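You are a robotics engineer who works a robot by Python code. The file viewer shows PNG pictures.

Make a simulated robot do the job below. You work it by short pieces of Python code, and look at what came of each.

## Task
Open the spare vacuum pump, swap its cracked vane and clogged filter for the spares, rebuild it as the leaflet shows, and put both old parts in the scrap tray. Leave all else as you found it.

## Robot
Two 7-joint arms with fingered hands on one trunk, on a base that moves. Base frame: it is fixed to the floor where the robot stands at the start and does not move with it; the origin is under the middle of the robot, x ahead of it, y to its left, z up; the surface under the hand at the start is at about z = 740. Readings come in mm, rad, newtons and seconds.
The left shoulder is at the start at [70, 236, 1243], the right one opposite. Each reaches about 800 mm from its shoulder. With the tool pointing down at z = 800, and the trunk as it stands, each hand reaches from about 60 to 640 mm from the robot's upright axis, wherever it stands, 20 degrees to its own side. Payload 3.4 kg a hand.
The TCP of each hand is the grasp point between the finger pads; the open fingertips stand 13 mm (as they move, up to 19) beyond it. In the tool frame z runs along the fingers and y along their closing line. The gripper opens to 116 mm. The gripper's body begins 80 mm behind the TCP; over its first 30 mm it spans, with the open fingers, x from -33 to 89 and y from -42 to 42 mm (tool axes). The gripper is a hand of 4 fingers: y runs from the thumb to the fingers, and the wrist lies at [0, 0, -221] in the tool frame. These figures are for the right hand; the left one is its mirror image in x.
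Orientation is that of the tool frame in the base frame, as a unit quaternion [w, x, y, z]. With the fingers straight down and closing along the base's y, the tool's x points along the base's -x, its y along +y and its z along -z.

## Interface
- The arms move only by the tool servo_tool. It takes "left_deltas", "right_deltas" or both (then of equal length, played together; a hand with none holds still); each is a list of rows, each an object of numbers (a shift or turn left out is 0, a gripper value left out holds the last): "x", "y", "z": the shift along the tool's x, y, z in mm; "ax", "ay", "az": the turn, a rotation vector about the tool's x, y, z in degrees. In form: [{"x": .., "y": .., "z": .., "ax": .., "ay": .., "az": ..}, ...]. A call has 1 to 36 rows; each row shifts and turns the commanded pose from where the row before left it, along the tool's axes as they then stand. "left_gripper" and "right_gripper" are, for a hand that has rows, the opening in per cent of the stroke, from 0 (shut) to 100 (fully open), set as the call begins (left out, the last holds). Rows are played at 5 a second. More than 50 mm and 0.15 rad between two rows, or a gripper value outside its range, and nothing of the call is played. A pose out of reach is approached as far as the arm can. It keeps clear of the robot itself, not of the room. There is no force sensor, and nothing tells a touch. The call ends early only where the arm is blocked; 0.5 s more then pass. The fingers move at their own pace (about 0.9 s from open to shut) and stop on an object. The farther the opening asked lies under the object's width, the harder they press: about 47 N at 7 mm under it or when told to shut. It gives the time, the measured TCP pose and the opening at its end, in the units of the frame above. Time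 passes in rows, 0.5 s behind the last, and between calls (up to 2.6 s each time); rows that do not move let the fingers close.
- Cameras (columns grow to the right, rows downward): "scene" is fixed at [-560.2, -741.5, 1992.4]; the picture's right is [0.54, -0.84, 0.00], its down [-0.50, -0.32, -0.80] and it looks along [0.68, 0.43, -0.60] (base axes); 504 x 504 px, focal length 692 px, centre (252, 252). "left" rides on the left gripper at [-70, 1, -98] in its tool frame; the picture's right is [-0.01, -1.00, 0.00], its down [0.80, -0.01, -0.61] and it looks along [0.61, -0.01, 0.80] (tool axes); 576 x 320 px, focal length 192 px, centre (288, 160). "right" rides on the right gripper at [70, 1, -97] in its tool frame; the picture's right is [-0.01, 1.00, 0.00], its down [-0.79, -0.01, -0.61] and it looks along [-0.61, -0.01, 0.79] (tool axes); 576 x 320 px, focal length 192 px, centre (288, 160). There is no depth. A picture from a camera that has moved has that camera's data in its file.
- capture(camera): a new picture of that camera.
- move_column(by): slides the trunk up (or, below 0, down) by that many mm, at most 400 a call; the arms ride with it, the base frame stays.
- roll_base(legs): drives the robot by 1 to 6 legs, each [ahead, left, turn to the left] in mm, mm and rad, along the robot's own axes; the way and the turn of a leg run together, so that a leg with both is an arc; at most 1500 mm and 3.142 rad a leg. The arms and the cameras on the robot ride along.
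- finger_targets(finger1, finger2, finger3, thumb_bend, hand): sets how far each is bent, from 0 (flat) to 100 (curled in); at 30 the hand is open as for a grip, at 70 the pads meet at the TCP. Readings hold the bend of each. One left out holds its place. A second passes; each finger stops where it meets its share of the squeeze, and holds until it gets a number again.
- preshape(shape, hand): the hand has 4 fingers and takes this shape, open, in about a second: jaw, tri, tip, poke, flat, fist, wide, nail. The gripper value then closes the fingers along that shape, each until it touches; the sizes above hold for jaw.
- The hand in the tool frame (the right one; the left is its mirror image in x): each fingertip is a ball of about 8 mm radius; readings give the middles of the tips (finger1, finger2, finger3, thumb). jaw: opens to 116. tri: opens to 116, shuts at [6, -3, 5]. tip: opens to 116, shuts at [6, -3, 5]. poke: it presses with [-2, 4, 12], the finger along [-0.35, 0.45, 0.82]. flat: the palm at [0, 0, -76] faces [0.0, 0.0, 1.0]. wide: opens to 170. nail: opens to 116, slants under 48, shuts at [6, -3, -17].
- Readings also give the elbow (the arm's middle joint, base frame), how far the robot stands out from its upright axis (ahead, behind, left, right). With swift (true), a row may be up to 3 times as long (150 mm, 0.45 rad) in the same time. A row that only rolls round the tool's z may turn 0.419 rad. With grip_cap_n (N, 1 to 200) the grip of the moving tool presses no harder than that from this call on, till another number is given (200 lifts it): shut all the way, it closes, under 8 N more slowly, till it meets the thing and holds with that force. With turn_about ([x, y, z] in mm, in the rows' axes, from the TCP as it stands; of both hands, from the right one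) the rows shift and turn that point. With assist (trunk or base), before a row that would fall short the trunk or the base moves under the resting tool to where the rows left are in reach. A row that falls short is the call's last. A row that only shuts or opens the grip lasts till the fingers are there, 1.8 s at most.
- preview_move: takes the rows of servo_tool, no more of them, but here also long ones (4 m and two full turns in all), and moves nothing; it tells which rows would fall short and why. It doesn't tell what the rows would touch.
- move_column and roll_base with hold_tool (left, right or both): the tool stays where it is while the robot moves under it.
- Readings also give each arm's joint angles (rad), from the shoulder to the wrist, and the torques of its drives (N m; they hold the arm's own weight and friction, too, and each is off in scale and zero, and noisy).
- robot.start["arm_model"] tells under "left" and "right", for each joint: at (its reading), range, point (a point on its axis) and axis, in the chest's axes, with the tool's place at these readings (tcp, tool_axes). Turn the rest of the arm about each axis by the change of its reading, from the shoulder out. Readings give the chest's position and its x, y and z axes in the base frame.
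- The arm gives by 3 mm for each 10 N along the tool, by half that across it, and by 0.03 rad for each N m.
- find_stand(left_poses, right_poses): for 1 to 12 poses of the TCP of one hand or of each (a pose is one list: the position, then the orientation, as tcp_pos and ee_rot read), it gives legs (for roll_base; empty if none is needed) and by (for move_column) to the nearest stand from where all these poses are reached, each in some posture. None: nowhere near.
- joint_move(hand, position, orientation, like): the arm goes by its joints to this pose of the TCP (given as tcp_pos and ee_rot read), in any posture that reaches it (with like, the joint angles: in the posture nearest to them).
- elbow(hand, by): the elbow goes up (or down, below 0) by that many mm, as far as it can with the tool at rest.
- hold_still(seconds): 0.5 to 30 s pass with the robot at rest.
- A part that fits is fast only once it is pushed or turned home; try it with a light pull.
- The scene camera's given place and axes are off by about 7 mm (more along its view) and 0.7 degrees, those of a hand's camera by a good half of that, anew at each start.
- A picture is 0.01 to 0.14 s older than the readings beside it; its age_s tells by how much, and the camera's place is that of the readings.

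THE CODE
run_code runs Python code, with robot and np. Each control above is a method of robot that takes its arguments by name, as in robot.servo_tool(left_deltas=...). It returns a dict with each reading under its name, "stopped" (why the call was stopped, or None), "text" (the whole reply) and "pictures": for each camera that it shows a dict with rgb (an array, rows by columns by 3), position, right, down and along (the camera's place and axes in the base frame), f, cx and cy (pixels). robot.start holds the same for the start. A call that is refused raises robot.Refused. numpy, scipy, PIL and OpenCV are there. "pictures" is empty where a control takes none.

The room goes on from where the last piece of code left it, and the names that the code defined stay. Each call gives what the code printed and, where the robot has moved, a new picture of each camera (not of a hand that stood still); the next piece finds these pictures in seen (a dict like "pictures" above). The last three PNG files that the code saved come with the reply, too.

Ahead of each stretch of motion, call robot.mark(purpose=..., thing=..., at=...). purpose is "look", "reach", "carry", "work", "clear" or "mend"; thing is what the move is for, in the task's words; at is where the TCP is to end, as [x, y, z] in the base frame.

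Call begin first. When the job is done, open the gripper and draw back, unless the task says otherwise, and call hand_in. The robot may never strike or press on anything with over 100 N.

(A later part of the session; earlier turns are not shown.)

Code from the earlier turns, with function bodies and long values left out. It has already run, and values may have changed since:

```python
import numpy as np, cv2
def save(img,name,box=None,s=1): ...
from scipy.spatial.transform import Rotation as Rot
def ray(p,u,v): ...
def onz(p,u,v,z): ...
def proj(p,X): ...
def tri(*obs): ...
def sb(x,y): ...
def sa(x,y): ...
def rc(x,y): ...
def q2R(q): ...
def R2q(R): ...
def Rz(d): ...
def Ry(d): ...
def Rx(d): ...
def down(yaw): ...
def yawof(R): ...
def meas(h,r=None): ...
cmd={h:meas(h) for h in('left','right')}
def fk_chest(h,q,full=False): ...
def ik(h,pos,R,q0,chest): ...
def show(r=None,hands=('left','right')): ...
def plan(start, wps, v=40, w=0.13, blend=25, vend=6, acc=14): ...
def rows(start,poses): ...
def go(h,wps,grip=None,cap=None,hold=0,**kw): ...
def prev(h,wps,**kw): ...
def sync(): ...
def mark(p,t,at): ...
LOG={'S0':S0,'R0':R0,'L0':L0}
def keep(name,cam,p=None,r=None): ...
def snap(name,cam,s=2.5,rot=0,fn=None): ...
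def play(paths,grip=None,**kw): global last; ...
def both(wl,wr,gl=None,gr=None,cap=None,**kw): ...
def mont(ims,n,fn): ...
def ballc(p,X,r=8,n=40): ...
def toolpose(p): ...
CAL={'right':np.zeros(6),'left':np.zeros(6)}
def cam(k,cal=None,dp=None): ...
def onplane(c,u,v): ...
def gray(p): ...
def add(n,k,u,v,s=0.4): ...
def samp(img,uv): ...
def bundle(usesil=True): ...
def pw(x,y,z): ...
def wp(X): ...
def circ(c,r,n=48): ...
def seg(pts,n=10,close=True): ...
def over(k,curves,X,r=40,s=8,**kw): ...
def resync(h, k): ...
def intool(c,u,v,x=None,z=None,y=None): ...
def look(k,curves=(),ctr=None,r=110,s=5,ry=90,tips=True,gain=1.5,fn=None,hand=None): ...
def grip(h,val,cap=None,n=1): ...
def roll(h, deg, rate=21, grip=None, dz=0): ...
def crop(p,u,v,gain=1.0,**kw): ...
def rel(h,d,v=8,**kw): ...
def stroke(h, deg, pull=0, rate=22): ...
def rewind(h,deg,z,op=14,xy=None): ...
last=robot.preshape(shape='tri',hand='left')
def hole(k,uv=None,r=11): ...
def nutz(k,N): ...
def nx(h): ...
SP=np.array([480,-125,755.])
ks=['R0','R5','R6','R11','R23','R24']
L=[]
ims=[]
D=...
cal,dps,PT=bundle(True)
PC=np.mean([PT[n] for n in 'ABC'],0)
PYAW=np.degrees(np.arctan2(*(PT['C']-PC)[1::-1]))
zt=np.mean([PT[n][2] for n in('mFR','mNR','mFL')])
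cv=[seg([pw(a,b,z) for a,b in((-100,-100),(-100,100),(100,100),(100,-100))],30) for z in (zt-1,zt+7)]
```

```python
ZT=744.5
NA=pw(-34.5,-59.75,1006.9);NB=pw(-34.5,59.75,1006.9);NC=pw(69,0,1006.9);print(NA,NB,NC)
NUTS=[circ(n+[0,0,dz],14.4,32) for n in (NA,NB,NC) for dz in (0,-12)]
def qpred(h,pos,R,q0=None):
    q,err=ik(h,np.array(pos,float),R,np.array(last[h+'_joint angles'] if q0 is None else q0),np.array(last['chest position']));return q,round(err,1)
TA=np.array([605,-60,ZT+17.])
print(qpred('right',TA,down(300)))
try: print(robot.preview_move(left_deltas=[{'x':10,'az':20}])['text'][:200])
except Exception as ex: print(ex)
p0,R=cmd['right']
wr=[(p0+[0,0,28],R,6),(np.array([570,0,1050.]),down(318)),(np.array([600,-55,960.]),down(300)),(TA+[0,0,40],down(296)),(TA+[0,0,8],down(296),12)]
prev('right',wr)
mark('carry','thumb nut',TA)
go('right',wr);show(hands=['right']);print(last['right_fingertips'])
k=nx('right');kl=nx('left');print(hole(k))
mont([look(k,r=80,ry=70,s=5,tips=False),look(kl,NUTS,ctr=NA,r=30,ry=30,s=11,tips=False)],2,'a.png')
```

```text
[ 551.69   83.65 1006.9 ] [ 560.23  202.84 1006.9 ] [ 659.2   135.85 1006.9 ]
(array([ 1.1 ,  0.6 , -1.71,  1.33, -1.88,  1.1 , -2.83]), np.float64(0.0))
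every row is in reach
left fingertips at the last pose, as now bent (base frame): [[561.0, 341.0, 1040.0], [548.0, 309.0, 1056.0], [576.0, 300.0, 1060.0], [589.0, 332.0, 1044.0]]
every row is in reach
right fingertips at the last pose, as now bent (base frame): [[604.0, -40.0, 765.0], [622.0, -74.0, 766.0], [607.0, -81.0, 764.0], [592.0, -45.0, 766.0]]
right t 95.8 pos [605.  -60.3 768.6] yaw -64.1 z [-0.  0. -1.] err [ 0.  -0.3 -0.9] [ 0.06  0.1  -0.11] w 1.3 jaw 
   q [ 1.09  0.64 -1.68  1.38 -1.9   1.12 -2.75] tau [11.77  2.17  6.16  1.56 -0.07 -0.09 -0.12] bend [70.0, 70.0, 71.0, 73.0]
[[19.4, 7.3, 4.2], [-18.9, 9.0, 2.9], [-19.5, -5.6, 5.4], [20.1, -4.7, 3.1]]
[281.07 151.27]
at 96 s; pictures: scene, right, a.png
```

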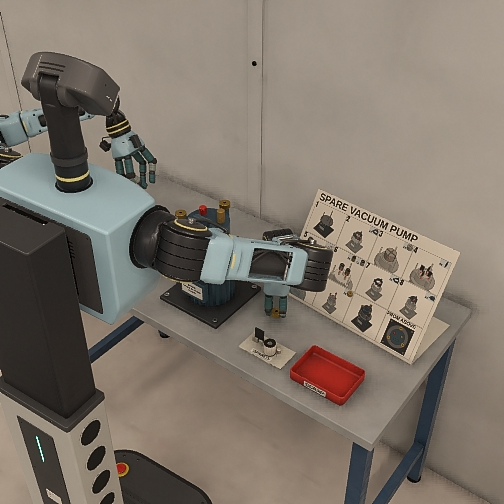

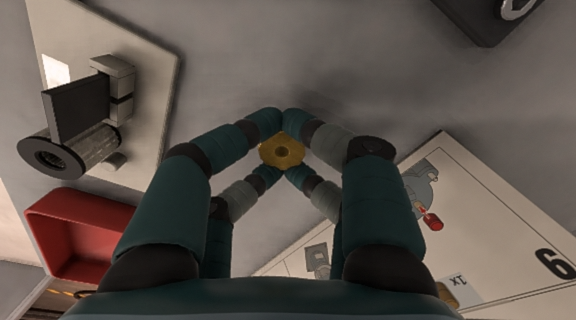

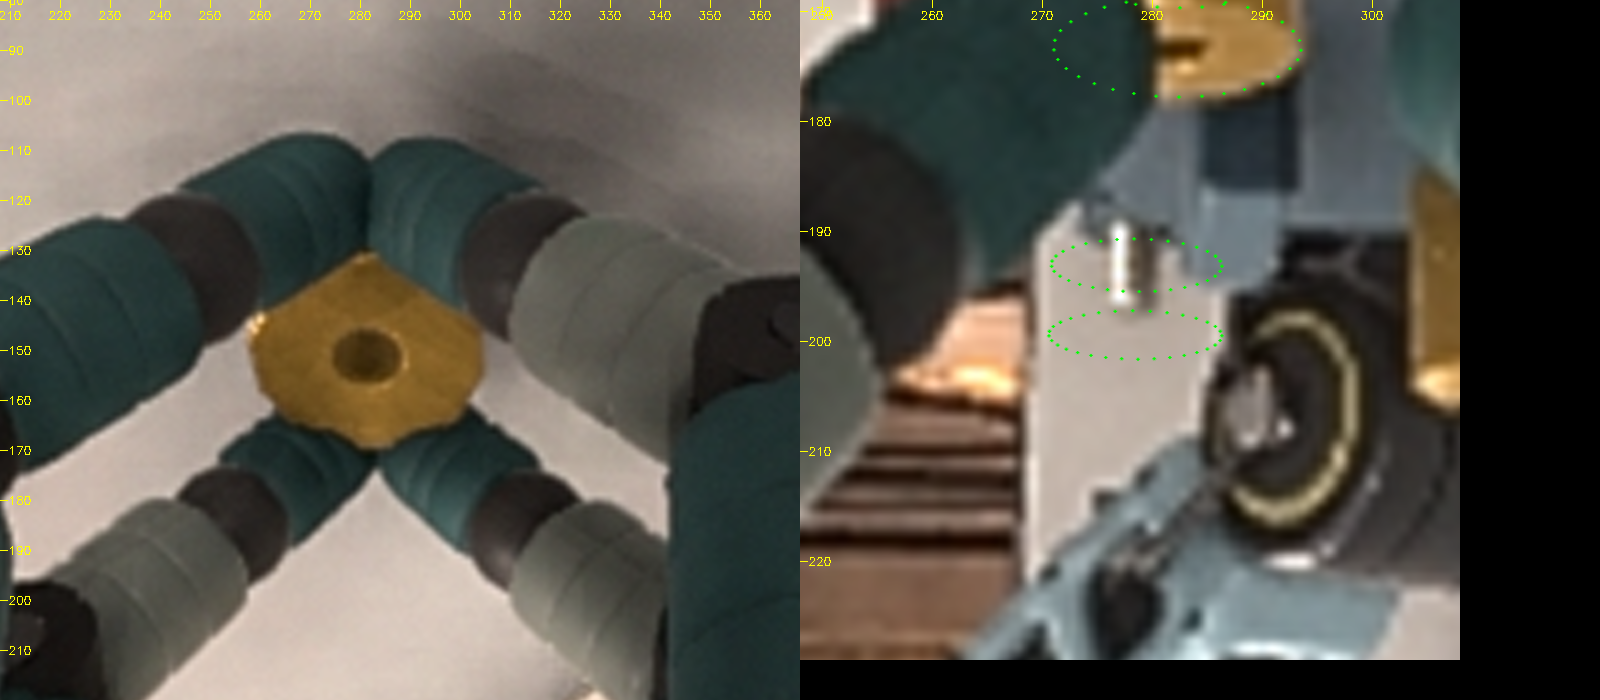

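```python
KSP1=k
def st(h):
    k=nx(h);c=cam(k);e=c['tcp']-cmd[h][0]
    print(k,'tcp',c['tcp'],'err',e,'tau',np.array(last[h+'_joint torques']),'w',last[h+'_grip_width'],'tips',last[h+'_fingertips']);return k
go('right',[(TA+[0,0,-1],down(296))],v=4,vend=2);k=st('right')
look(KSP1,ctr=np.array([495,-95,765.]),r=95,ry=100,s=5,tips=False,fn='a.png');
```

```text
R30 tcp [605.34 -60.91 760.84] err [ 0.34 -0.91  0.34] tau [11.36  1.53  6.04  0.92 -0.07 -0.07 -0.18] w 1.3 tips [[19.4, 7.3, 4.2], [-18.9, 9.0, 2.9], [-19.5, -5.6, 5.4], [20.1, -4.7, 3.1]]
at 97 s; pictures: scene, right, a.png
```

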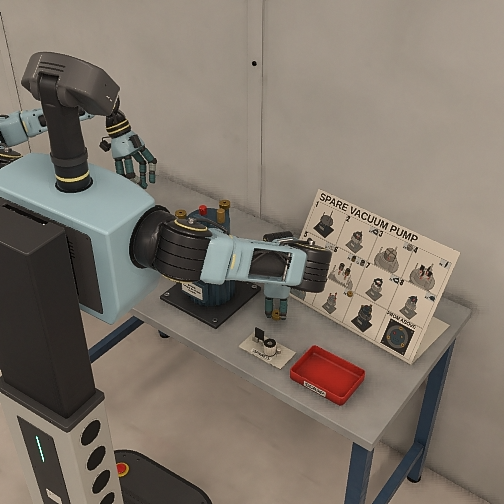

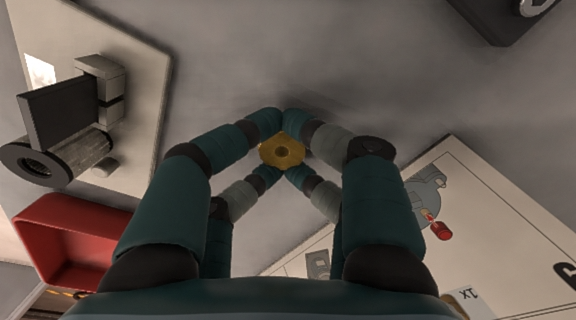

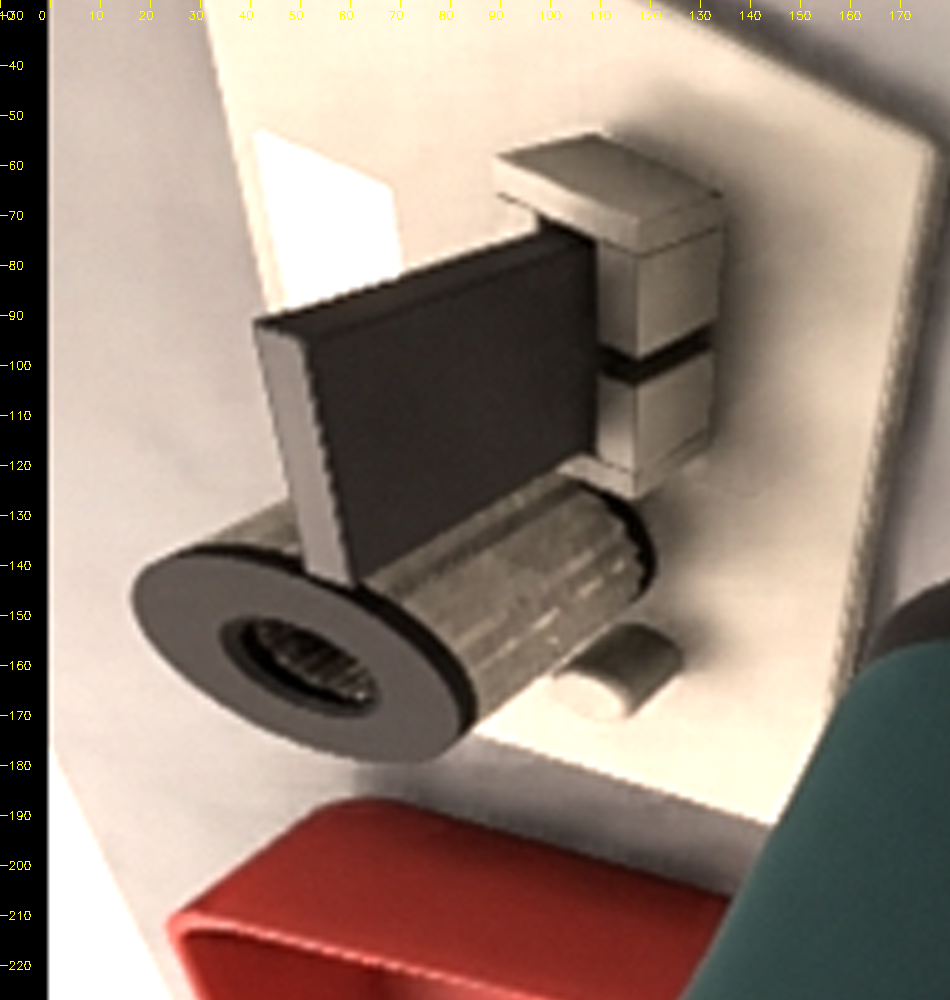

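```python
rel('right',[0,0,-2],v=2,vend=2);k=st('right');print(hole(k))
c=cam(KSP1);print(tri((c,177.5,56.5),(cam('R0'),307.8,33.8),(cam('R11'),233,104.7),(cam('R30'),172,57)))
```

```text
R31 tcp [605.29 -61.61 759.11] err [ 0.29 -1.61  0.61] tau [10.9   1.26  5.82  0.86 -0.03 -0.11 -0.19] w 1.3 tips [[19.4, 7.3, 4.2], [-18.9, 9.0, 2.9], [-19.5, -5.6, 5.4], [20.1, -4.7, 3.1]]
[281.18 151.48]
(array([531.67, -41.04, 743.19]), [array([ 0.29, -0.22]), array([-0.1 ,  0.31]), array([-0.07, -0.21]), array([-0.83,  0.1 ])])
at 97 s; pictures: scene
```

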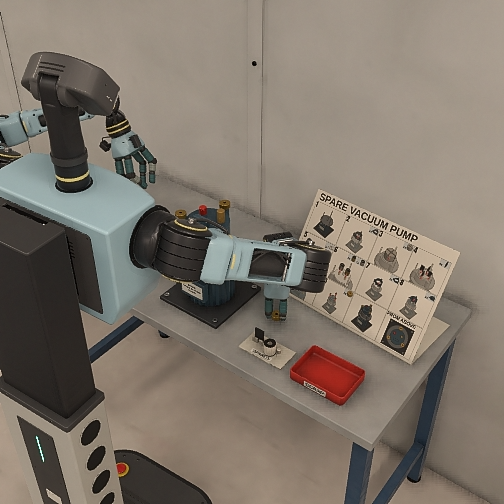

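```python
rel('right',[0,0,-2.5],v=2,vend=2);k=st('right');print(hole(k))
```

```text
R32 tcp [606.   -61.13 758.19] err [ 1.   -1.13  2.19] tau [ 9.15  2.11  4.66  0.9   0.01 -0.12 -0.14] w 1.5 tips [[19.4, 7.3, 4.2], [-18.9, 9.0, 2.9], [-19.5, -5.6, 5.4], [20.1, -4.7, 3.1]]
[281.19 151.61]
at 98 s; pictures: scene
```

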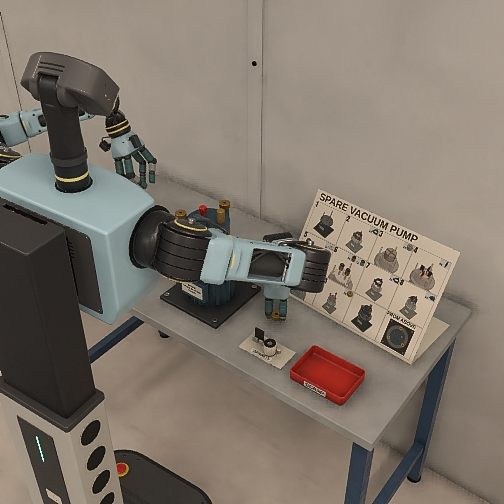

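```python
def plan(start,wps,v=40,w=0.135,wroll=0.36,blend=25,vend=6,acc=14,v0=10):
    pts=[start]+[(np.array(a[0],float),a[1]) for a in wps]
    vs=[a[2] if len(a)>2 else v for a in wps]
    Ps=[];Rs=[];V=[];Wd=[]
    for i in range(len(wps)):
        (p0,r0),(p1,r1)=pts[i],pts[i+1]
        rv=Rot.from_matrix(r1@r0.T).as_rotvec();an=np.linalg.norm(rv)
        ww=wroll if np.linalg.norm(r1[:,2]-r0[:,2])<1e-6 else w
        L=max(np.linalg.norm(p1-p0),an*40/ww,1e-3);n=max(1,int(np.ceil(L)))
        for k in range(0 if i==0 else 1,n+1):
            Ps.append(p0+(p1-p0)*k/n);Rs.append(Rot.from_rotvec(rv*k/n).as_matrix()@r0);V.append(vs[i]);Wd.append(an/n*40/ww)
    Ps=np.array(Ps);V=np.array(V,float);N=len(Ps)
    if blend and N>5:
        C=np.vstack([np.zeros(3),np.cumsum(Ps,0)]);Q=Ps.copy()
        bb=np.array([min(blend,k,N-1-k,max(2,V[k]*.7)) for k in range(N)],float)
        for k in range(1,N): bb[k]=min(bb[k],bb[k-1]+1)
        for k in range(N-2,-1,-1): bb[k]=min(bb[k],bb[k+1]+1)
        for k in range(N):
            b=int(bb[k]);Q[k]=(C[k+b+1]-C[k-b])/(2*b+1)
        Ps=Q
    ds=np.array([max(np.linalg.norm(Ps[k+1]-Ps[k]),Wd[k+1],1e-6) for k in range(N-1)])
    V[0]=min(V[0],v0);V[-1]=min(V[-1],vend)
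    for k in range(1,N): V[k]=min(V[k],np.sqrt(V[k-1]**2+2*acc*ds[k-1]))
    for k in range(N-2,-1,-1): V[k]=min(V[k],np.sqrt(V[k+1]**2+2*acc*ds[k]))
    t=np.r_[0,np.cumsum(ds/((V[1:]+V[:-1])/2))];n=max(1,int(np.ceil(t[-1]-1e-6)))
    out=[]
    for j in range(1,n+1):
        x=np.interp(t[-1]*j/n,t,np.arange(N));k=min(int(x),N-2);a=x-k
        rv=Rot.from_matrix(Rs[k+1]@Rs[k].T).as_rotvec()
        out.append((Ps[k]*(1-a)+Ps[k+1]*a,Rot.from_rotvec(rv*a).as_matrix()@Rs[k]))
    res=[];p,R=start
    for p1,R1 in out:
        a=Rot.from_matrix(R.T@R1).as_rotvec();m=1
        if np.linalg.norm(a[:2])>1e-7: m=int(np.ceil(np.linalg.norm(a)/0.147))
        for j in range(1,max(m,1)+1): res.append((p+(p1-p)*j/m,R@Rot.from_rotvec(a*j/m).as_matrix()))
        p,R=p1,R1
    return res
def turnwps(p0,y0,p1,y1,v=40):
    n=max(1,int(np.ceil(abs(y1-y0)/120)));p0=np.array(p0,float);p1=np.array(p1,float)
    return [(p0+(p1-p0)*j/n,down(y0+(y1-y0)*j/n),v) for j in range(1,n+1)]
ZT=741.0
mark('clear','thumb nut',[612,-50,1060])
p0,R=cmd['right'];play({'right':[(p0+[0,0,a],R) for a in (1,2,2,2)]},{'right':14})
k=st('right');c=cam(k);TA=onz(c,*hole(k),ZT+18);print('nut A on table',TA)
last=robot.preshape(shape='jaw',hand='left')
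p0=cmd['right'][0]
wr=[(p0+[0,0,35],down(296),14)]+turnwps(p0+[0,0,35],296,[612,-50,1060],20)
wl=[(np.array([566,285,1062.]),down(70))]+turnwps([566,285,1062],70,np.r_[NB[:2],1042],-138)
prev('right',wr);prev('left',wl)
mark('reach','thumb nut',np.r_[NB[:2],1042])
both(wl,wr,gl=14);kl=st('left');k=st('right');show()
look(kl,NUTS,r=130,ry=100,fn='a.png');
```

```text
R33 tcp [606.31 -61.33 758.23] err [ 1.31 -1.33  0.23] tau [11.75  1.79  5.96  1.24 -0.03  0.01 -0.14] w 15.9 tips [[18.5, 17.1, 5.1], [-19.5, 16.2, 4.8], [-18.6, -16.9, 5.3], [19.4, -16.1, 5.1]]
nut A on table [605.88 -60.43 759.  ]
every row is in reach
right fingertips at the last pose, as now bent (base frame): [[589.0, -42.0, 1055.0], [625.0, -30.0, 1055.0], [636.0, -60.0, 1055.0], [600.0, -73.0, 1055.0]]
every row is in reach
left fingertips at the last pose, as now bent (base frame): [[589.0, 143.0, 1036.0], [618.0, 167.0, 1037.0], [531.0, 264.0, 1037.0], [502.0, 239.0, 1037.0]]
Traceback (most recent call last):
  File "code45", line 52, in <module>
    both(wl,wr,gl=14);kl=st('left');k=st('right');show()
    ~~~~^^^^^^^^^^^^^
  File "code15", line 3, in both
    return play({'left':plan(cmd['left'],wl,**kw),'right':plan(cmd['right'],wr,**kw)},{'left':gl,'right':gr},**({'grip_cap_n':cap} if cap else {}))
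  File "code8", line 19, in play
    last=robot.servo_tool(**a,**kw)
Refused: row 4 steps farther than a row can; nothing moved
at 100 s; pictures: scene, right, left
```

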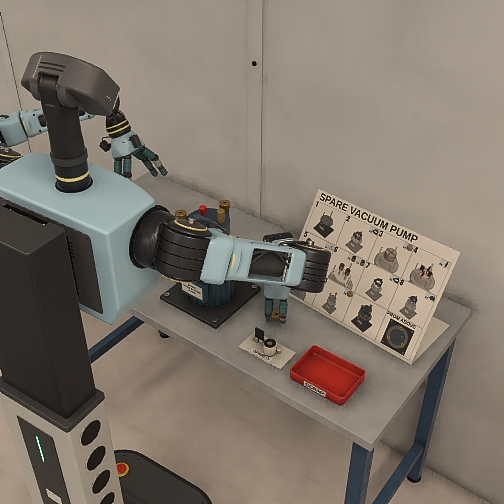

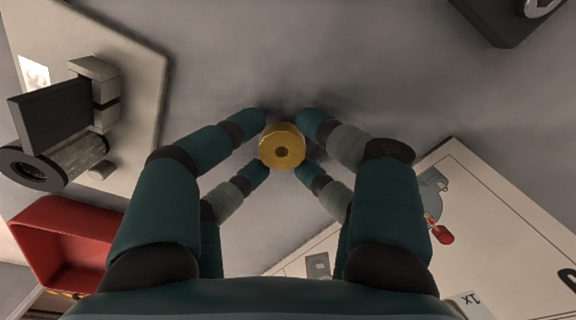

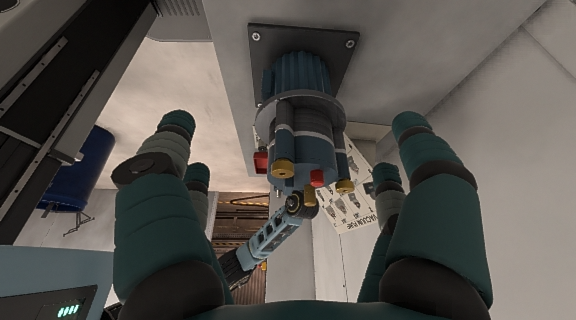

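```python
print(rows(cmd['right'],plan(cmd['right'],wr))[3],rows(cmd['left'],plan(cmd['left'],wl))[3])
_plan=plan
def plan(start,wps,**kw):
    kw.setdefault('wroll',0.143);kw.setdefault('w',0.143)
    out=_plan(start,wps,**kw);res=[];p,R=start
    for p1,R1 in out:
        a=Rot.from_matrix(R.T@R1).as_rotvec();m=max(1,int(np.ceil(np.linalg.norm(a)/0.149)),int(np.ceil(np.linalg.norm(p1-p)/49)))
        for j in range(1,m+1): res.append((p+(p1-p)*j/m,R@Rot.from_rotvec(a*j/m).as_matrix()))
        p,R=p1,R1
    return res
print(len(plan(cmd['right'],wr)),len(plan(cmd['left'],wl)))
wr=[(p0+[0,0,35],down(296),14)]+turnwps(p0+[0,0,35],296,[612,-50,1060],60)
both(wl,wr,gl=14);kl=st('left');k=st('right');show()
look(kl,NUTS,r=130,ry=100,fn='a.png');
```

```text
{'x': 0.312, 'y': 0.4796, 'z': -13.811, 'ax': 0.0, 'ay': 0.0, 'az': 13.6028} {'x': 10.9283, 'y': -1.3215, 'z': -0.3262, 'ax': -0.9804, 'ay': -5.6274, 'az': 4.5313}
38 32
L34 tcp [ 560.08  202.4  1041.29] err [-0.16 -0.44 -0.71] tau [12.17 -0.35  8.74  0.36  0.1   0.07  0.02] w 15.9 tips [[-19.5, 16.3, 5.0], [19.1, 16.2, 5.4], [18.6, -16.6, 5.0], [-18.3, -15.7, 4.7]]
R35 tcp [ 610.95  -50.04 1060.01] err [-1.05 -0.04  0.01] tau [12.11  1.78  7.12  0.35  0.02  0.11 -0.12] w 15.7 tips [[19.1, 15.8, 5.3], [-19.5, 16.2, 4.8], [-19.2, -16.1, 4.9], [19.4, -16.1, 5.1]]
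left t 108.2 pos [ 560.2  202.1 1041.4] yaw -137.8 z [ 0.   -0.01 -1.  ] err [-0.03 -0.74 -0.6 ] [-0.36 -0.02  0.2 ] w 15.9 jaw 
   q [ 1.44  0.54 -1.36  1.83 -1.64  1.73 -2.71] tau [12.17 -0.35  8.74  0.36  0.1   0.07  0.02] bend [65.0, 64.0, 64.0, 65.0]
right t 108.2 pos [ 611.8  -49.3 1060.1] yaw 59.7 z [-0.  0. -1.] err [-0.2  0.7  0.1] [ 0.04  0.16 -0.25] w 15.7 jaw 
   q [ 1.4   0.75 -1.23  1.72 -1.66  1.81  1.47] tau [12.11  1.78  7.12  0.35  0.02  0.11 -0.12] bend [64.0, 64.0, 64.0, 65.0]
at 108 s; pictures: scene, right, left, a.png
```

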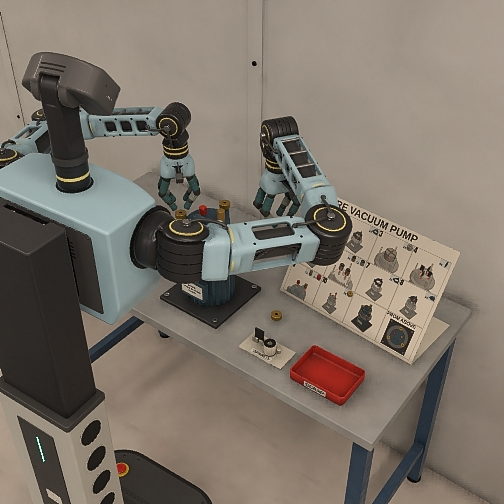

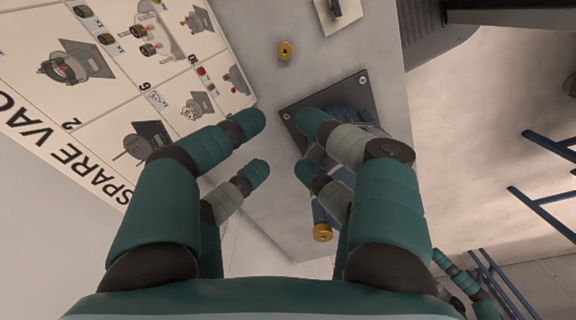

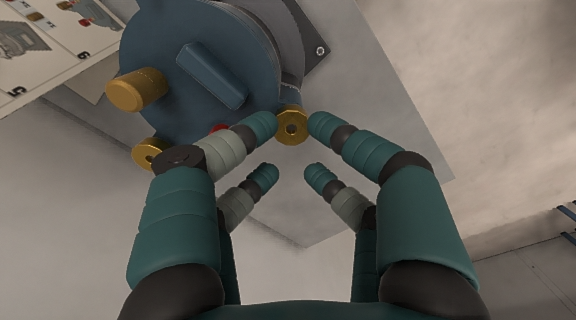

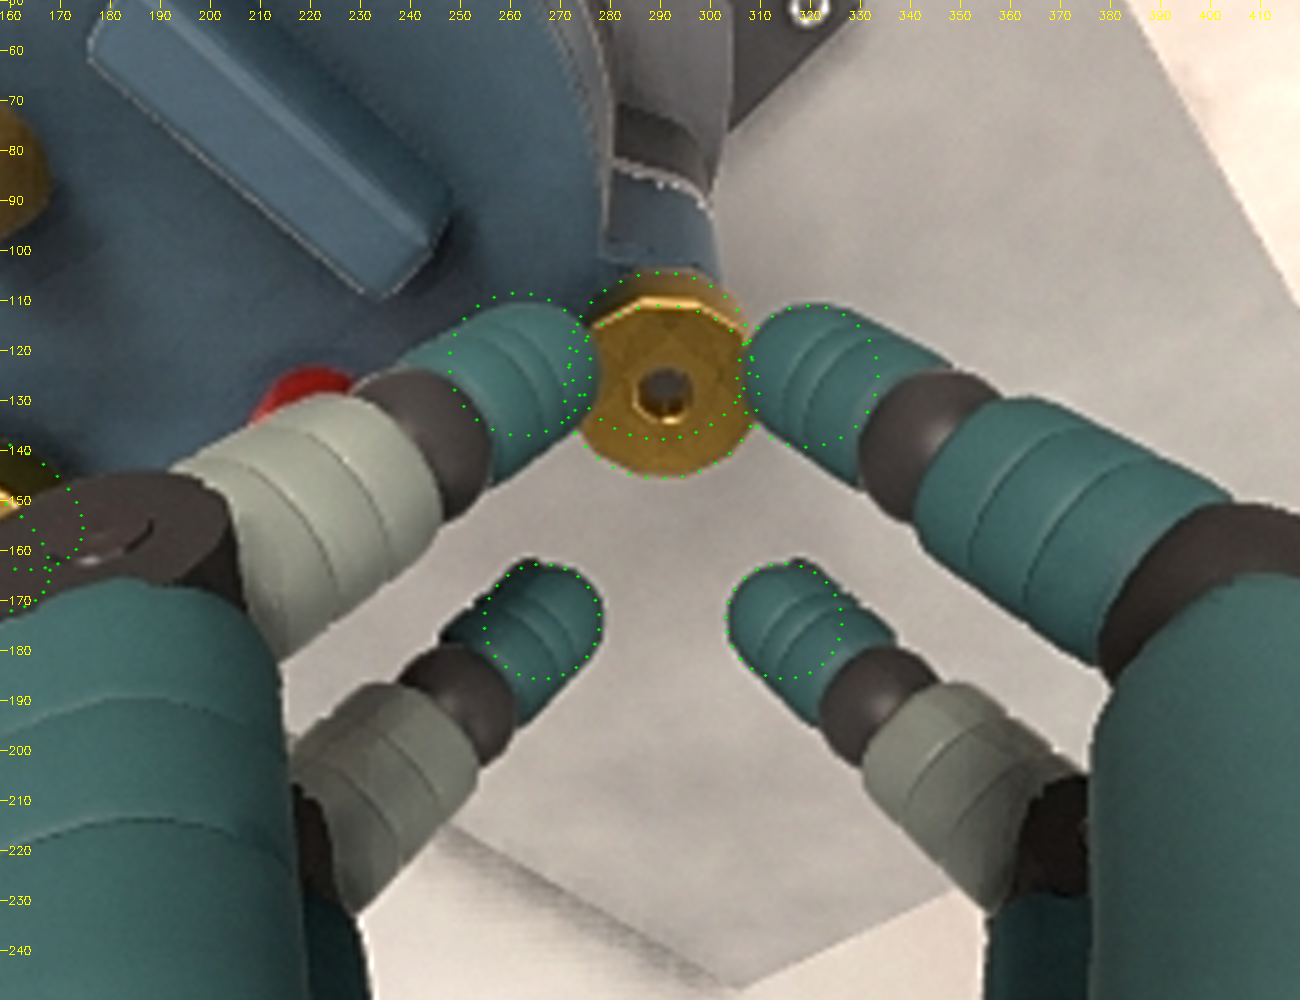

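```python
c=cam(kl);print(onz(c,*hole(kl,proj(c,NB),r=10),1006.9),NB)
cmd['left']=(cmd['left'][0]+[-.1,-.4,-.5],Rot.from_rotvec([-.25,0,.1],degrees=True).as_matrix()@cmd['left'][1])
go('left',[(np.r_[NB[:2],1007.5],down(-148))],v=9,vend=4);k0=st('left')
mark('work','thumb nut',np.r_[NB[:2],1012])
grip('left',0,cap=10);k1=st('left')
stroke('left',330,pull=1);k2=st('left');show(hands=['left'])
mont([look(q,r=36,ry=36,s=8,tips=False,gain=1.6) for q in(k0,k1,k2)],3,'a.png')
```

```text
[ 559.25  202.7  1006.9 ] [ 560.23  202.84 1006.9 ]
L36 tcp [ 559.46  202.52 1007.64] err [-0.77 -0.32  0.14] tau [11.66 -0.78  8.62  0.65 -0.05 -0.11 -0.04] w 15.9 tips [[-19.5, 16.3, 5.0], [19.1, 16.2, 5.4], [18.6, -16.6, 5.0], [-18.3, -15.7, 4.7]]
L37 tcp [ 559.11  201.45 1005.96] err [-1.12 -1.39 -1.54] tau [12.5  -0.53  9.45  0.85 -0.04 -0.02  0.02] w 2.3 tips [[-19.4, 8.1, 4.1], [19.2, 8.5, 5.0], [18.5, -10.0, 4.6], [-19.1, -6.3, 4.4]]
L38 tcp [ 559.45  202.71 1006.79] err [-0.78 -0.13 -1.71] tau [12.78  0.08 10.11  0.45 -0.78  0.03  0.09] w 2.3 tips [[-18.1, 6.7, 4.0], [18.7, 6.1, 4.2], [19.6, -7.8, 4.0], [-20.0, -5.8, 3.0]]
left t 115.0 pos [ 560.3  203.2 1006.9] yaw -177.8 z [ 0. -0. -1.] err [ 0.07  0.36 -1.6 ] [-0.11 -0.    0.18] w 2.3 jaw 
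   q [ 1.25  0.51 -1.25  1.83 -1.81  1.79  2.85] tau [12.78  0.08 10.11  0.45 -0.78  0.03  0.09] bend [71.0, 71.0, 70.0, 74.0]
at 115 s; pictures: scene, left, a.png
```

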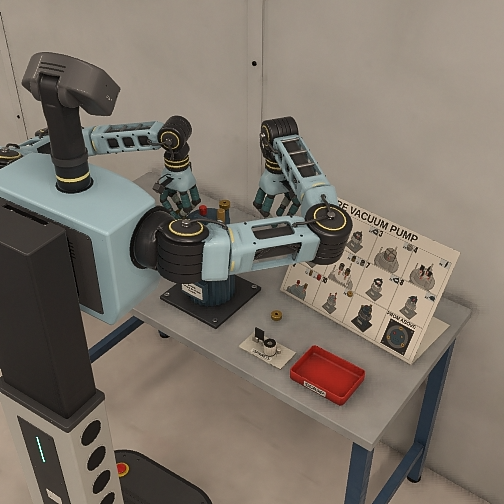

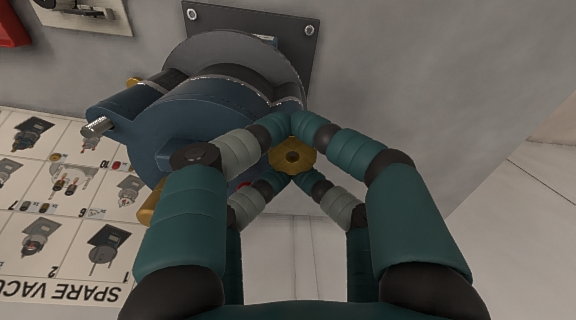

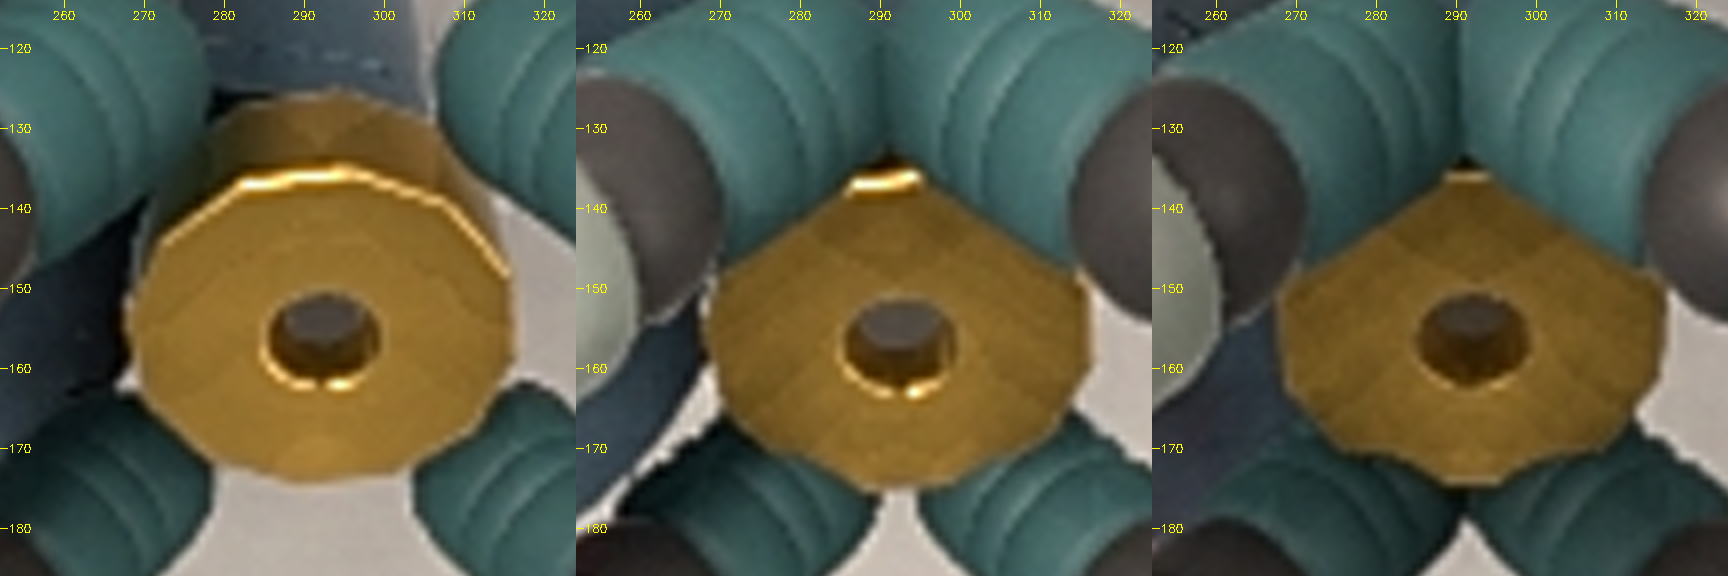

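```python
xyB=NB[:2]+[0.2,0.1]
ks=[]
for i in range(1,4):
    rewind('left',-330,1007.5+0.92*i,xy=xyB);grip('left',0,cap=8);stroke('left',330,pull=.8);ks.append(st('left'))
rewind('left',-165,1007.5+0.92*4,xy=xyB);grip('left',0,cap=7);stroke('left',165,pull=3.2);ks.append(st('left'));show(hands=['left'])
mont([look(q,r=36,ry=36,s=6,tips=False,gain=1.6) for q in ks],4,'a.png')
```

```text
L39 tcp [ 559.9  202.  1008. ] err [-0.53 -0.94 -1.22] tau [12.38 -0.67  9.3   1.13 -0.18  0.18  0.05] w 0.1 tips [[-18.6, 6.6, 4.1], [18.5, 7.3, 4.3], [19.3, -7.9, 4.5], [-19.3, -5.1, 3.9]]
L40 tcp [ 559.55  202.11 1009.47] err [-0.89 -0.83 -0.67] tau [13.08  0.55 10.11  0.7  -0.56  0.58  0.01] w 3.5 tips [[-19.3, 8.0, 4.0], [18.7, 7.6, 3.8], [19.4, -6.7, 4.3], [-19.2, -9.1, 4.5]]
L41 tcp [ 559.36  202.3  1009.68] err [-1.07 -0.64 -1.38] tau [13.24 -0.69 10.05  0.87 -0.57  0.    0.02] w 3.1 tips [[-18.9, 6.4, 4.9], [19.2, 6.5, 4.0], [19.0, -5.0, 5.3], [-19.4, -8.2, 3.2]]
L42 tcp [ 560.16  202.97 1013.7 ] err [-0.27  0.03 -0.68] tau [12.09 -0.76  9.07  0.77 -0.23 -0.14  0.02] w 1.7 tips [[-18.8, 5.5, 4.4], [18.7, 8.5, 3.8], [18.4, -9.2, 5.1], [-18.9, -6.0, 4.3]]
left t 152.2 pos [ 561.2  202.7 1013.9] yaw -177.8 z [-0. -0. -1.] err [ 0.77 -0.24 -0.48] [-0.12  0.23  0.18] w 1.7 jaw 
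   q [ 1.29  0.52 -1.27  1.83 -1.77  1.78  2.86] tau [12.09 -0.76  9.07  0.77 -0.23 -0.14  0.02] bend [71.0, 69.0, 69.0, 72.0]
at 152 s; pictures: scene, left, a.png
```

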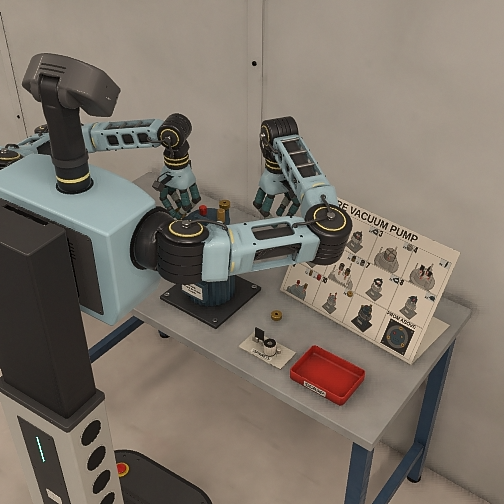

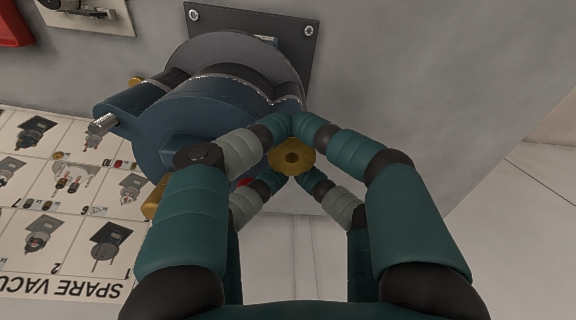

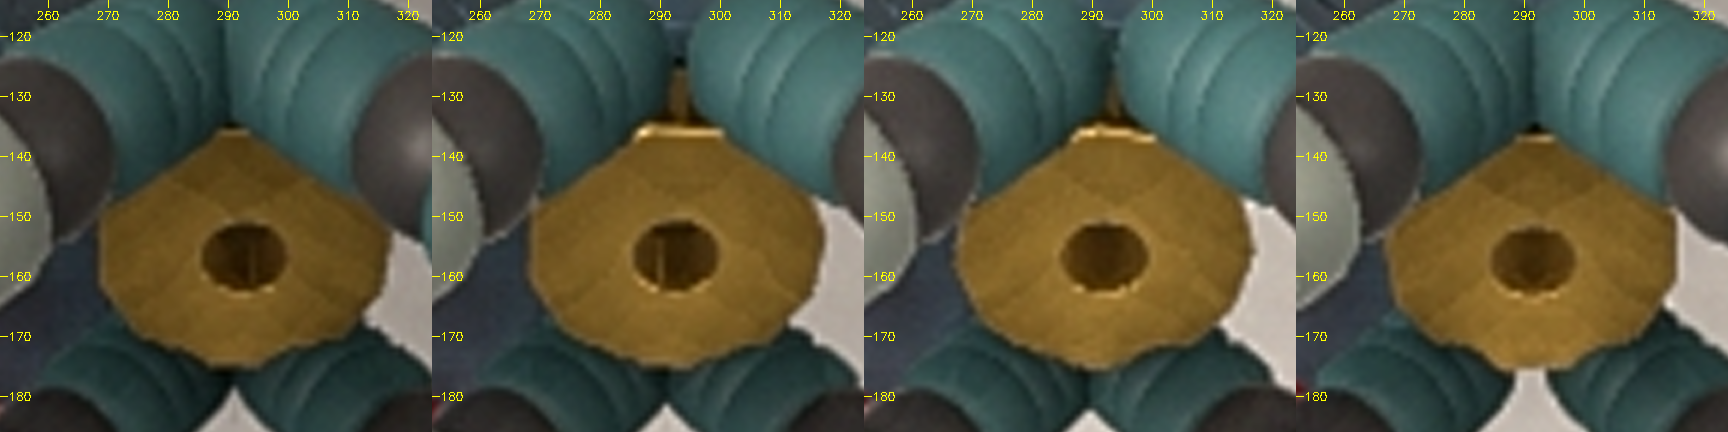

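```python
for y in (-20,-10,0): print(y,qpred('right',np.r_[NC[:2],1010],down(y)))
TB=np.array([492,318,758.3]);print(qpred('left',TB,down(178)))
p0,R=cmd['left']
wl=[(p0+[0,0,28],R,6),(np.array([520,290,1045.]),down(180)),(np.array([494,316,940.]),down(178)),(TB+[0,0,30],down(178)),(TB+[0,0,3],down(178),10),(TB+[0,0,-1.2],down(178),3)]
wr=[(np.array([645,70,1056.]),down(15)),(np.r_[NC[:2],1042],down(-12))]
prev('left',wl);prev('right',wr)
def both(wl,wr,gl=None,gr=None,cap=None,dl=0,dr=0,**kw):
    return play({'left':[cmd['left']]*dl+plan(cmd['left'],wl,**kw),'right':[cmd['right']]*dr+plan(cmd['right'],wr,**kw)},{'left':gl,'right':gr},**({'grip_cap_n':cap} if cap else {}))
mark('carry','thumb nut',TB)
both(wl,wr,dr=9,vend=3);kl=st('left');k=st('right');show()
c=cam(k);print(onz(c,*hole(k,proj(c,NC),r=10),1006.9),NC)
mont([look(kl,r=80,ry=70,tips=False),look(k,NUTS,r=80,ry=70)],2,'a.png')
```

```text
-20 (array([ 1.39,  0.06, -1.31,  1.07, -1.85,  1.7 ,  2.89]), np.float64(0.0))
-10 (array([ 1.4 ,  0.06, -1.32,  1.07, -1.84,  1.7 ,  2.72]), np.float64(0.0))
0 (array([ 1.4 ,  0.07, -1.33,  1.07, -1.83,  1.69,  2.54]), np.float64(0.0))
(array([ 0.87,  0.86, -1.59,  1.83, -2.19,  1.18,  2.64]), np.float64(0.0))
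every row is in reach
left fingertips at the last pose, as now bent (base frame): [[473.0, 313.0, 752.0], [511.0, 309.0, 752.0], [512.0, 326.0, 751.0], [474.0, 325.0, 752.0]]
every row is in reach
right fingertips at the last pose, as now bent (base frame): [[645.0, 154.0, 1036.0], [682.0, 146.0, 1036.0], [675.0, 115.0, 1036.0], [638.0, 123.0, 1036.0]]
L43 tcp [490.86 319.02 756.54] err [-1.14  1.02 -0.56] tau [ 7.92  2.01  5.79  1.78 -0.07 -0.06 -0.02] w 1.8 tips [[-18.8, 5.5, 4.4], [18.3, 7.5, 3.6], [19.1, -8.9, 3.3], [-18.9, -6.0, 4.3]]
R44 tcp [ 659.48  135.34 1042.1 ] err [ 0.29 -0.51  0.1 ] tau [14.27  0.8   6.39  1.19 -0.01  0.06 -0.18] w 15.7 tips [[19.5, 16.1, 5.2], [-19.5, 16.2, 4.8], [-19.2, -16.1, 4.9], [19.4, -16.1, 5.1]]
left t 157.4 pos [491.5 319.1 756.3] yaw 177.9 z [-0. -0. -1.] err [-0.5  1.1 -0.8] [-0.11  0.   -0.06] w 1.8 jaw 
   q [ 0.83  0.86 -1.54  1.84 -2.21  1.2   2.63] tau [ 7.92  2.01  5.79  1.78 -0.07 -0.06 -0.02] bend [71.0, 70.0, 69.0, 72.0]
right t 157.4 pos [ 659.4  134.6 1041.3] yaw -12.2 z [ 0.  0. -1.] err [ 0.2  -1.25 -0.7 ] [ 0.1  -0.13 -0.17] w 15.7 jaw 
   q [ 1.46  0.09 -1.3   1.11 -1.78  1.75  2.77] tau [14.27  0.8   6.39  1.19 -0.01  0.06 -0.18] bend [64.0, 64.0, 64.0, 65.0]
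[ 659.19  136.51 1006.9 ] [ 659.2   135.85 1006.9 ]
at 157 s; pictures: scene, right, left, a.png
```

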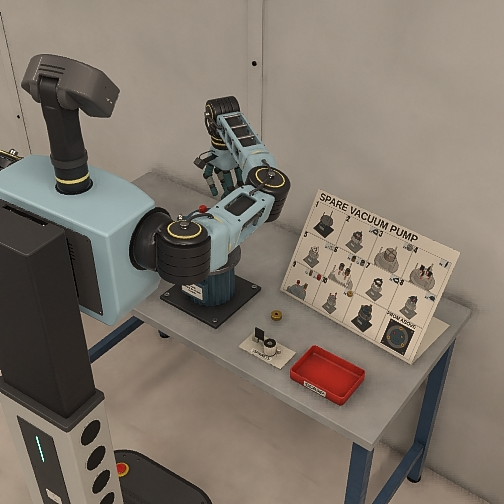

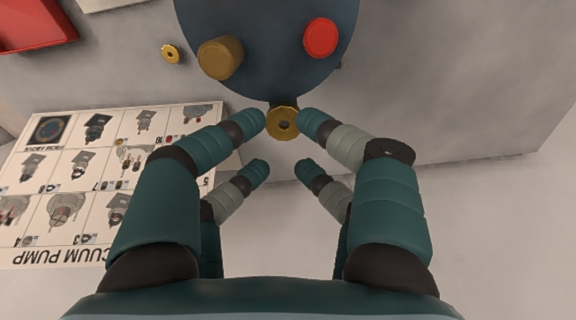

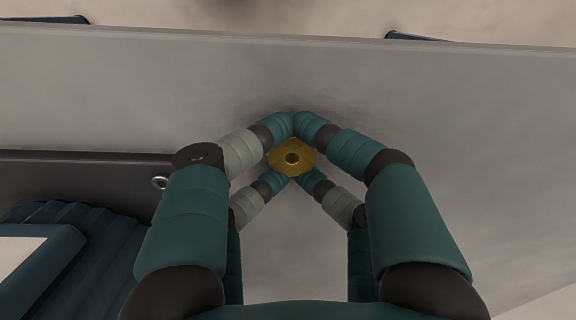

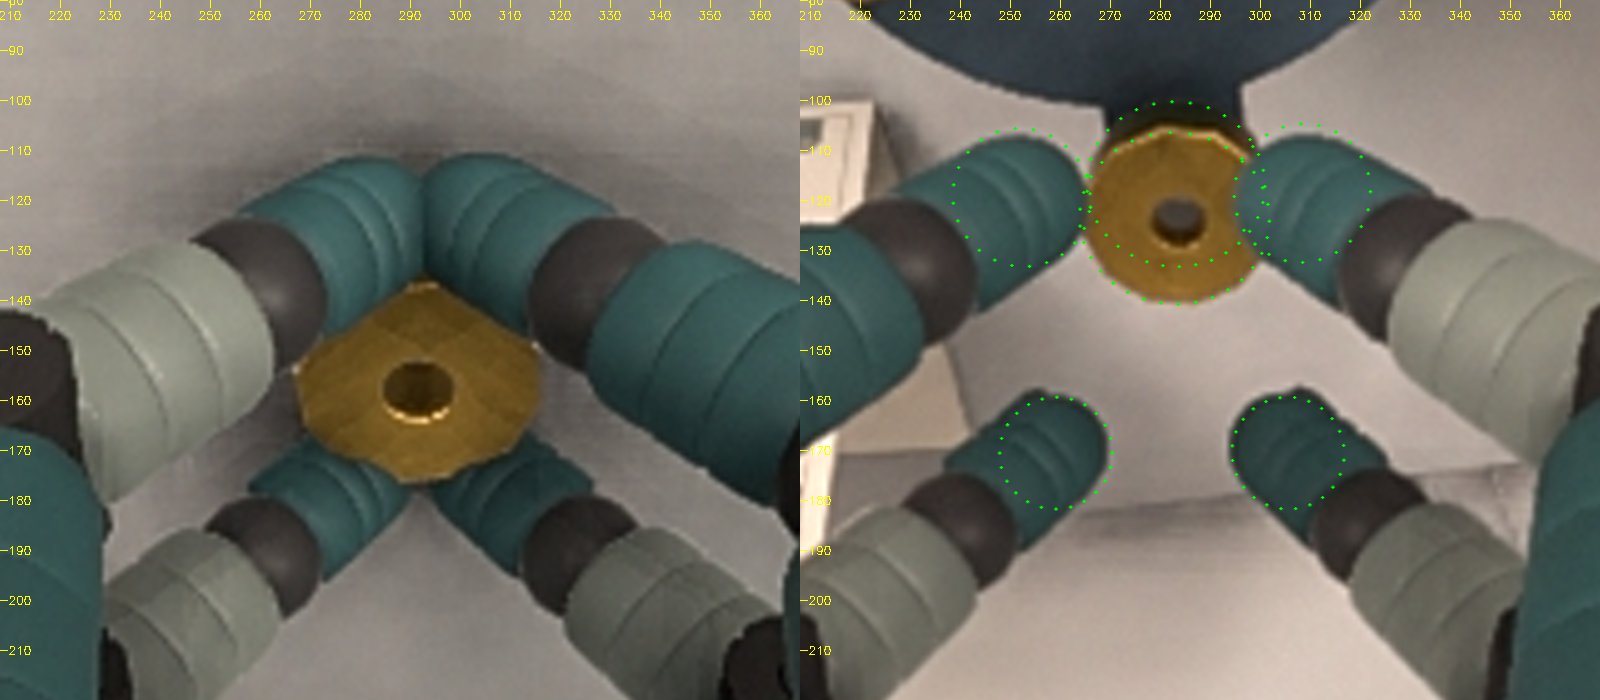

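```python
xyC=NC[:2]+[-0.2,0.9]
both([(cmd['left'][0]+[0,0,-2],cmd['left'][1],1.5)],[(np.r_[xyC,1007.3],down(-17),9)],vend=4)
kl=st('left');k=st('right');show()
```

```text
L45 tcp [490.77 318.46 756.03] err [-1.23  0.46  0.93] tau [ 7.23  1.74  4.98  1.15 -0.25 -0.35 -0.01] w 1.8 tips [[-18.8, 5.5, 4.4], [18.3, 7.5, 3.6], [19.1, -8.9, 3.3], [-18.9, -6.0, 4.3]]
R46 tcp [ 658.96  135.49 1005.88] err [-0.04 -1.26 -1.42] tau [13.58  0.17  5.9   1.27 -0.06 -0.06 -0.09] w 15.7 tips [[19.5, 16.1, 5.2], [-19.5, 16.2, 4.8], [-19.2, -16.1, 4.9], [19.4, -16.1, 5.1]]
left t 158.6 pos [491.6 319.1 755.8] yaw 177.9 z [ 0. -0. -1.] err [-0.4  1.1  0.7] [-0.12 -0.11 -0.06] w 1.8 jaw 
   q [ 0.83  0.86 -1.54  1.84 -2.21  1.2   2.63] tau [ 7.23  1.74  4.98  1.15 -0.25 -0.35 -0.01] bend [71.0, 70.0, 70.0, 72.0]
right t 158.6 pos [ 658.6  136.  1005.4] yaw -17.1 z [-0.  0. -1.] err [-0.4  -0.75 -1.9 ] [ 0.02  0.11 -0.14] w 15.7 jaw 
   q [ 1.41  0.09 -1.33  1.1  -1.82  1.69  2.85] tau [13.58  0.17  5.9   1.27 -0.06 -0.06 -0.09] bend [64.0, 64.0, 64.0, 65.0]
at 159 s; pictures: scene, right
```

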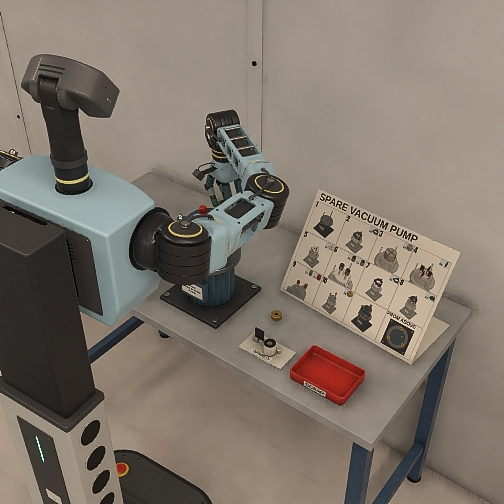

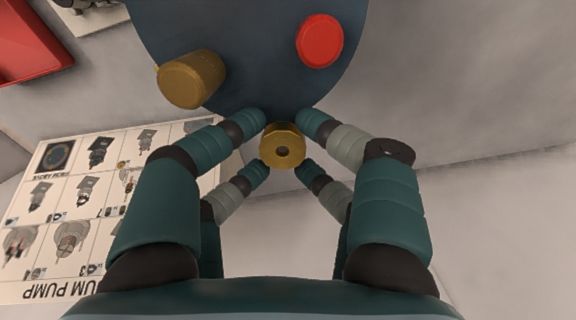

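```python
mark('clear','thumb nut',[520,335,1060])
p0,R=cmd['left'];play({'left':[(p0+[0,0,a],R) for a in (.7,1.2,1.2,1.2)]},{'left':14})
kl=st('left');c=cam(kl);TB=onz(c,*hole(kl),758.5);print('nut B on table',TB)
p0=cmd['left'][0]
RCOV=Rz(PYAW)@Ry(-20)@down(90)
wl=[(p0+[0,0,35],down(178),14),(np.array([505,335,930.]),down(130)),(np.array([520,335,1060.]),RCOV)]
prev('left',wl);go('left',wl);kl=st('left')
mark('work','thumb nut',np.r_[xyC,1014])
play({'right':[(np.r_[xyC,1008],cmd['right'][1])]*1},{'right':0},grip_cap_n=10);k1=st('right')
stroke('right',330,pull=1);k2=st('right');show(hands=['right'])
mont([look(q,r=36,ry=36,s=8,tips=False,gain=1.6) for q in(k1,k2)],3,'a.png')
```

```text
L47 tcp [490.95 318.08 754.84] err [-1.05  0.08 -1.46] tau [8.95 1.25 6.81 2.43 0.   0.13 0.02] w 17.0 tips [[-19.9, 15.8, 3.9], [19.4, 15.5, 4.3], [18.7, -16.1, 4.8], [-19.1, -16.7, 5.2]]
nut B on table [490.67 320.05 758.5 ]
every row is in reach
left fingertips at the last pose, as now bent (base frame): [[508.0, 355.0, 1050.0], [505.0, 317.0, 1050.0], [536.0, 315.0, 1060.0], [538.0, 353.0, 1060.0]]
L48 tcp [ 519.11  334.57 1059.08] err [-0.89 -0.43 -0.92] tau [ 8.08  0.64  7.47 -0.15 -0.47 -0.24 -0.07] w 17.0 tips [[-19.9, 15.8, 3.9], [19.4, 15.5, 4.3], [18.7, -16.1, 4.8], [-19.1, -16.7, 5.2]]
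R49 tcp [ 659.13  136.   1006.99] err [ 0.13 -0.74 -1.01] tau [13.97 -0.02  6.05  0.69 -0.18 -0.08 -0.16] w 0.0 tips [[19.4, 11.0, 4.8], [-18.8, 8.7, 6.8], [-18.3, -9.1, 5.4], [19.0, -7.2, 5.5]]
R50 tcp [ 659.53  136.43 1007.62] err [ 0.54 -0.32 -1.38] tau [15.61  0.82  7.1   0.5   0.25  0.42 -0.13] w 0.0 tips [[19.2, 9.0, 4.3], [-18.6, 3.6, 2.8], [-18.6, -5.7, 3.4], [20.3, -3.0, 4.0]]
right t 170.2 pos [ 659.1  136.3 1008.2] yaw -47.3 z [-0.  0. -1.] err [ 0.1  -0.45 -0.8 ] [ 0.05  0.11 -0.29] w 0.0 jaw 
   q [ 1.52  0.11 -1.53  1.11 -1.63  1.58 -2.88] tau [15.61  0.82  7.1   0.5   0.25  0.42 -0.13] bend [69.0, 72.0, 71.0, 70.0]
at 170 s; pictures: scene, right, left, a.png
```

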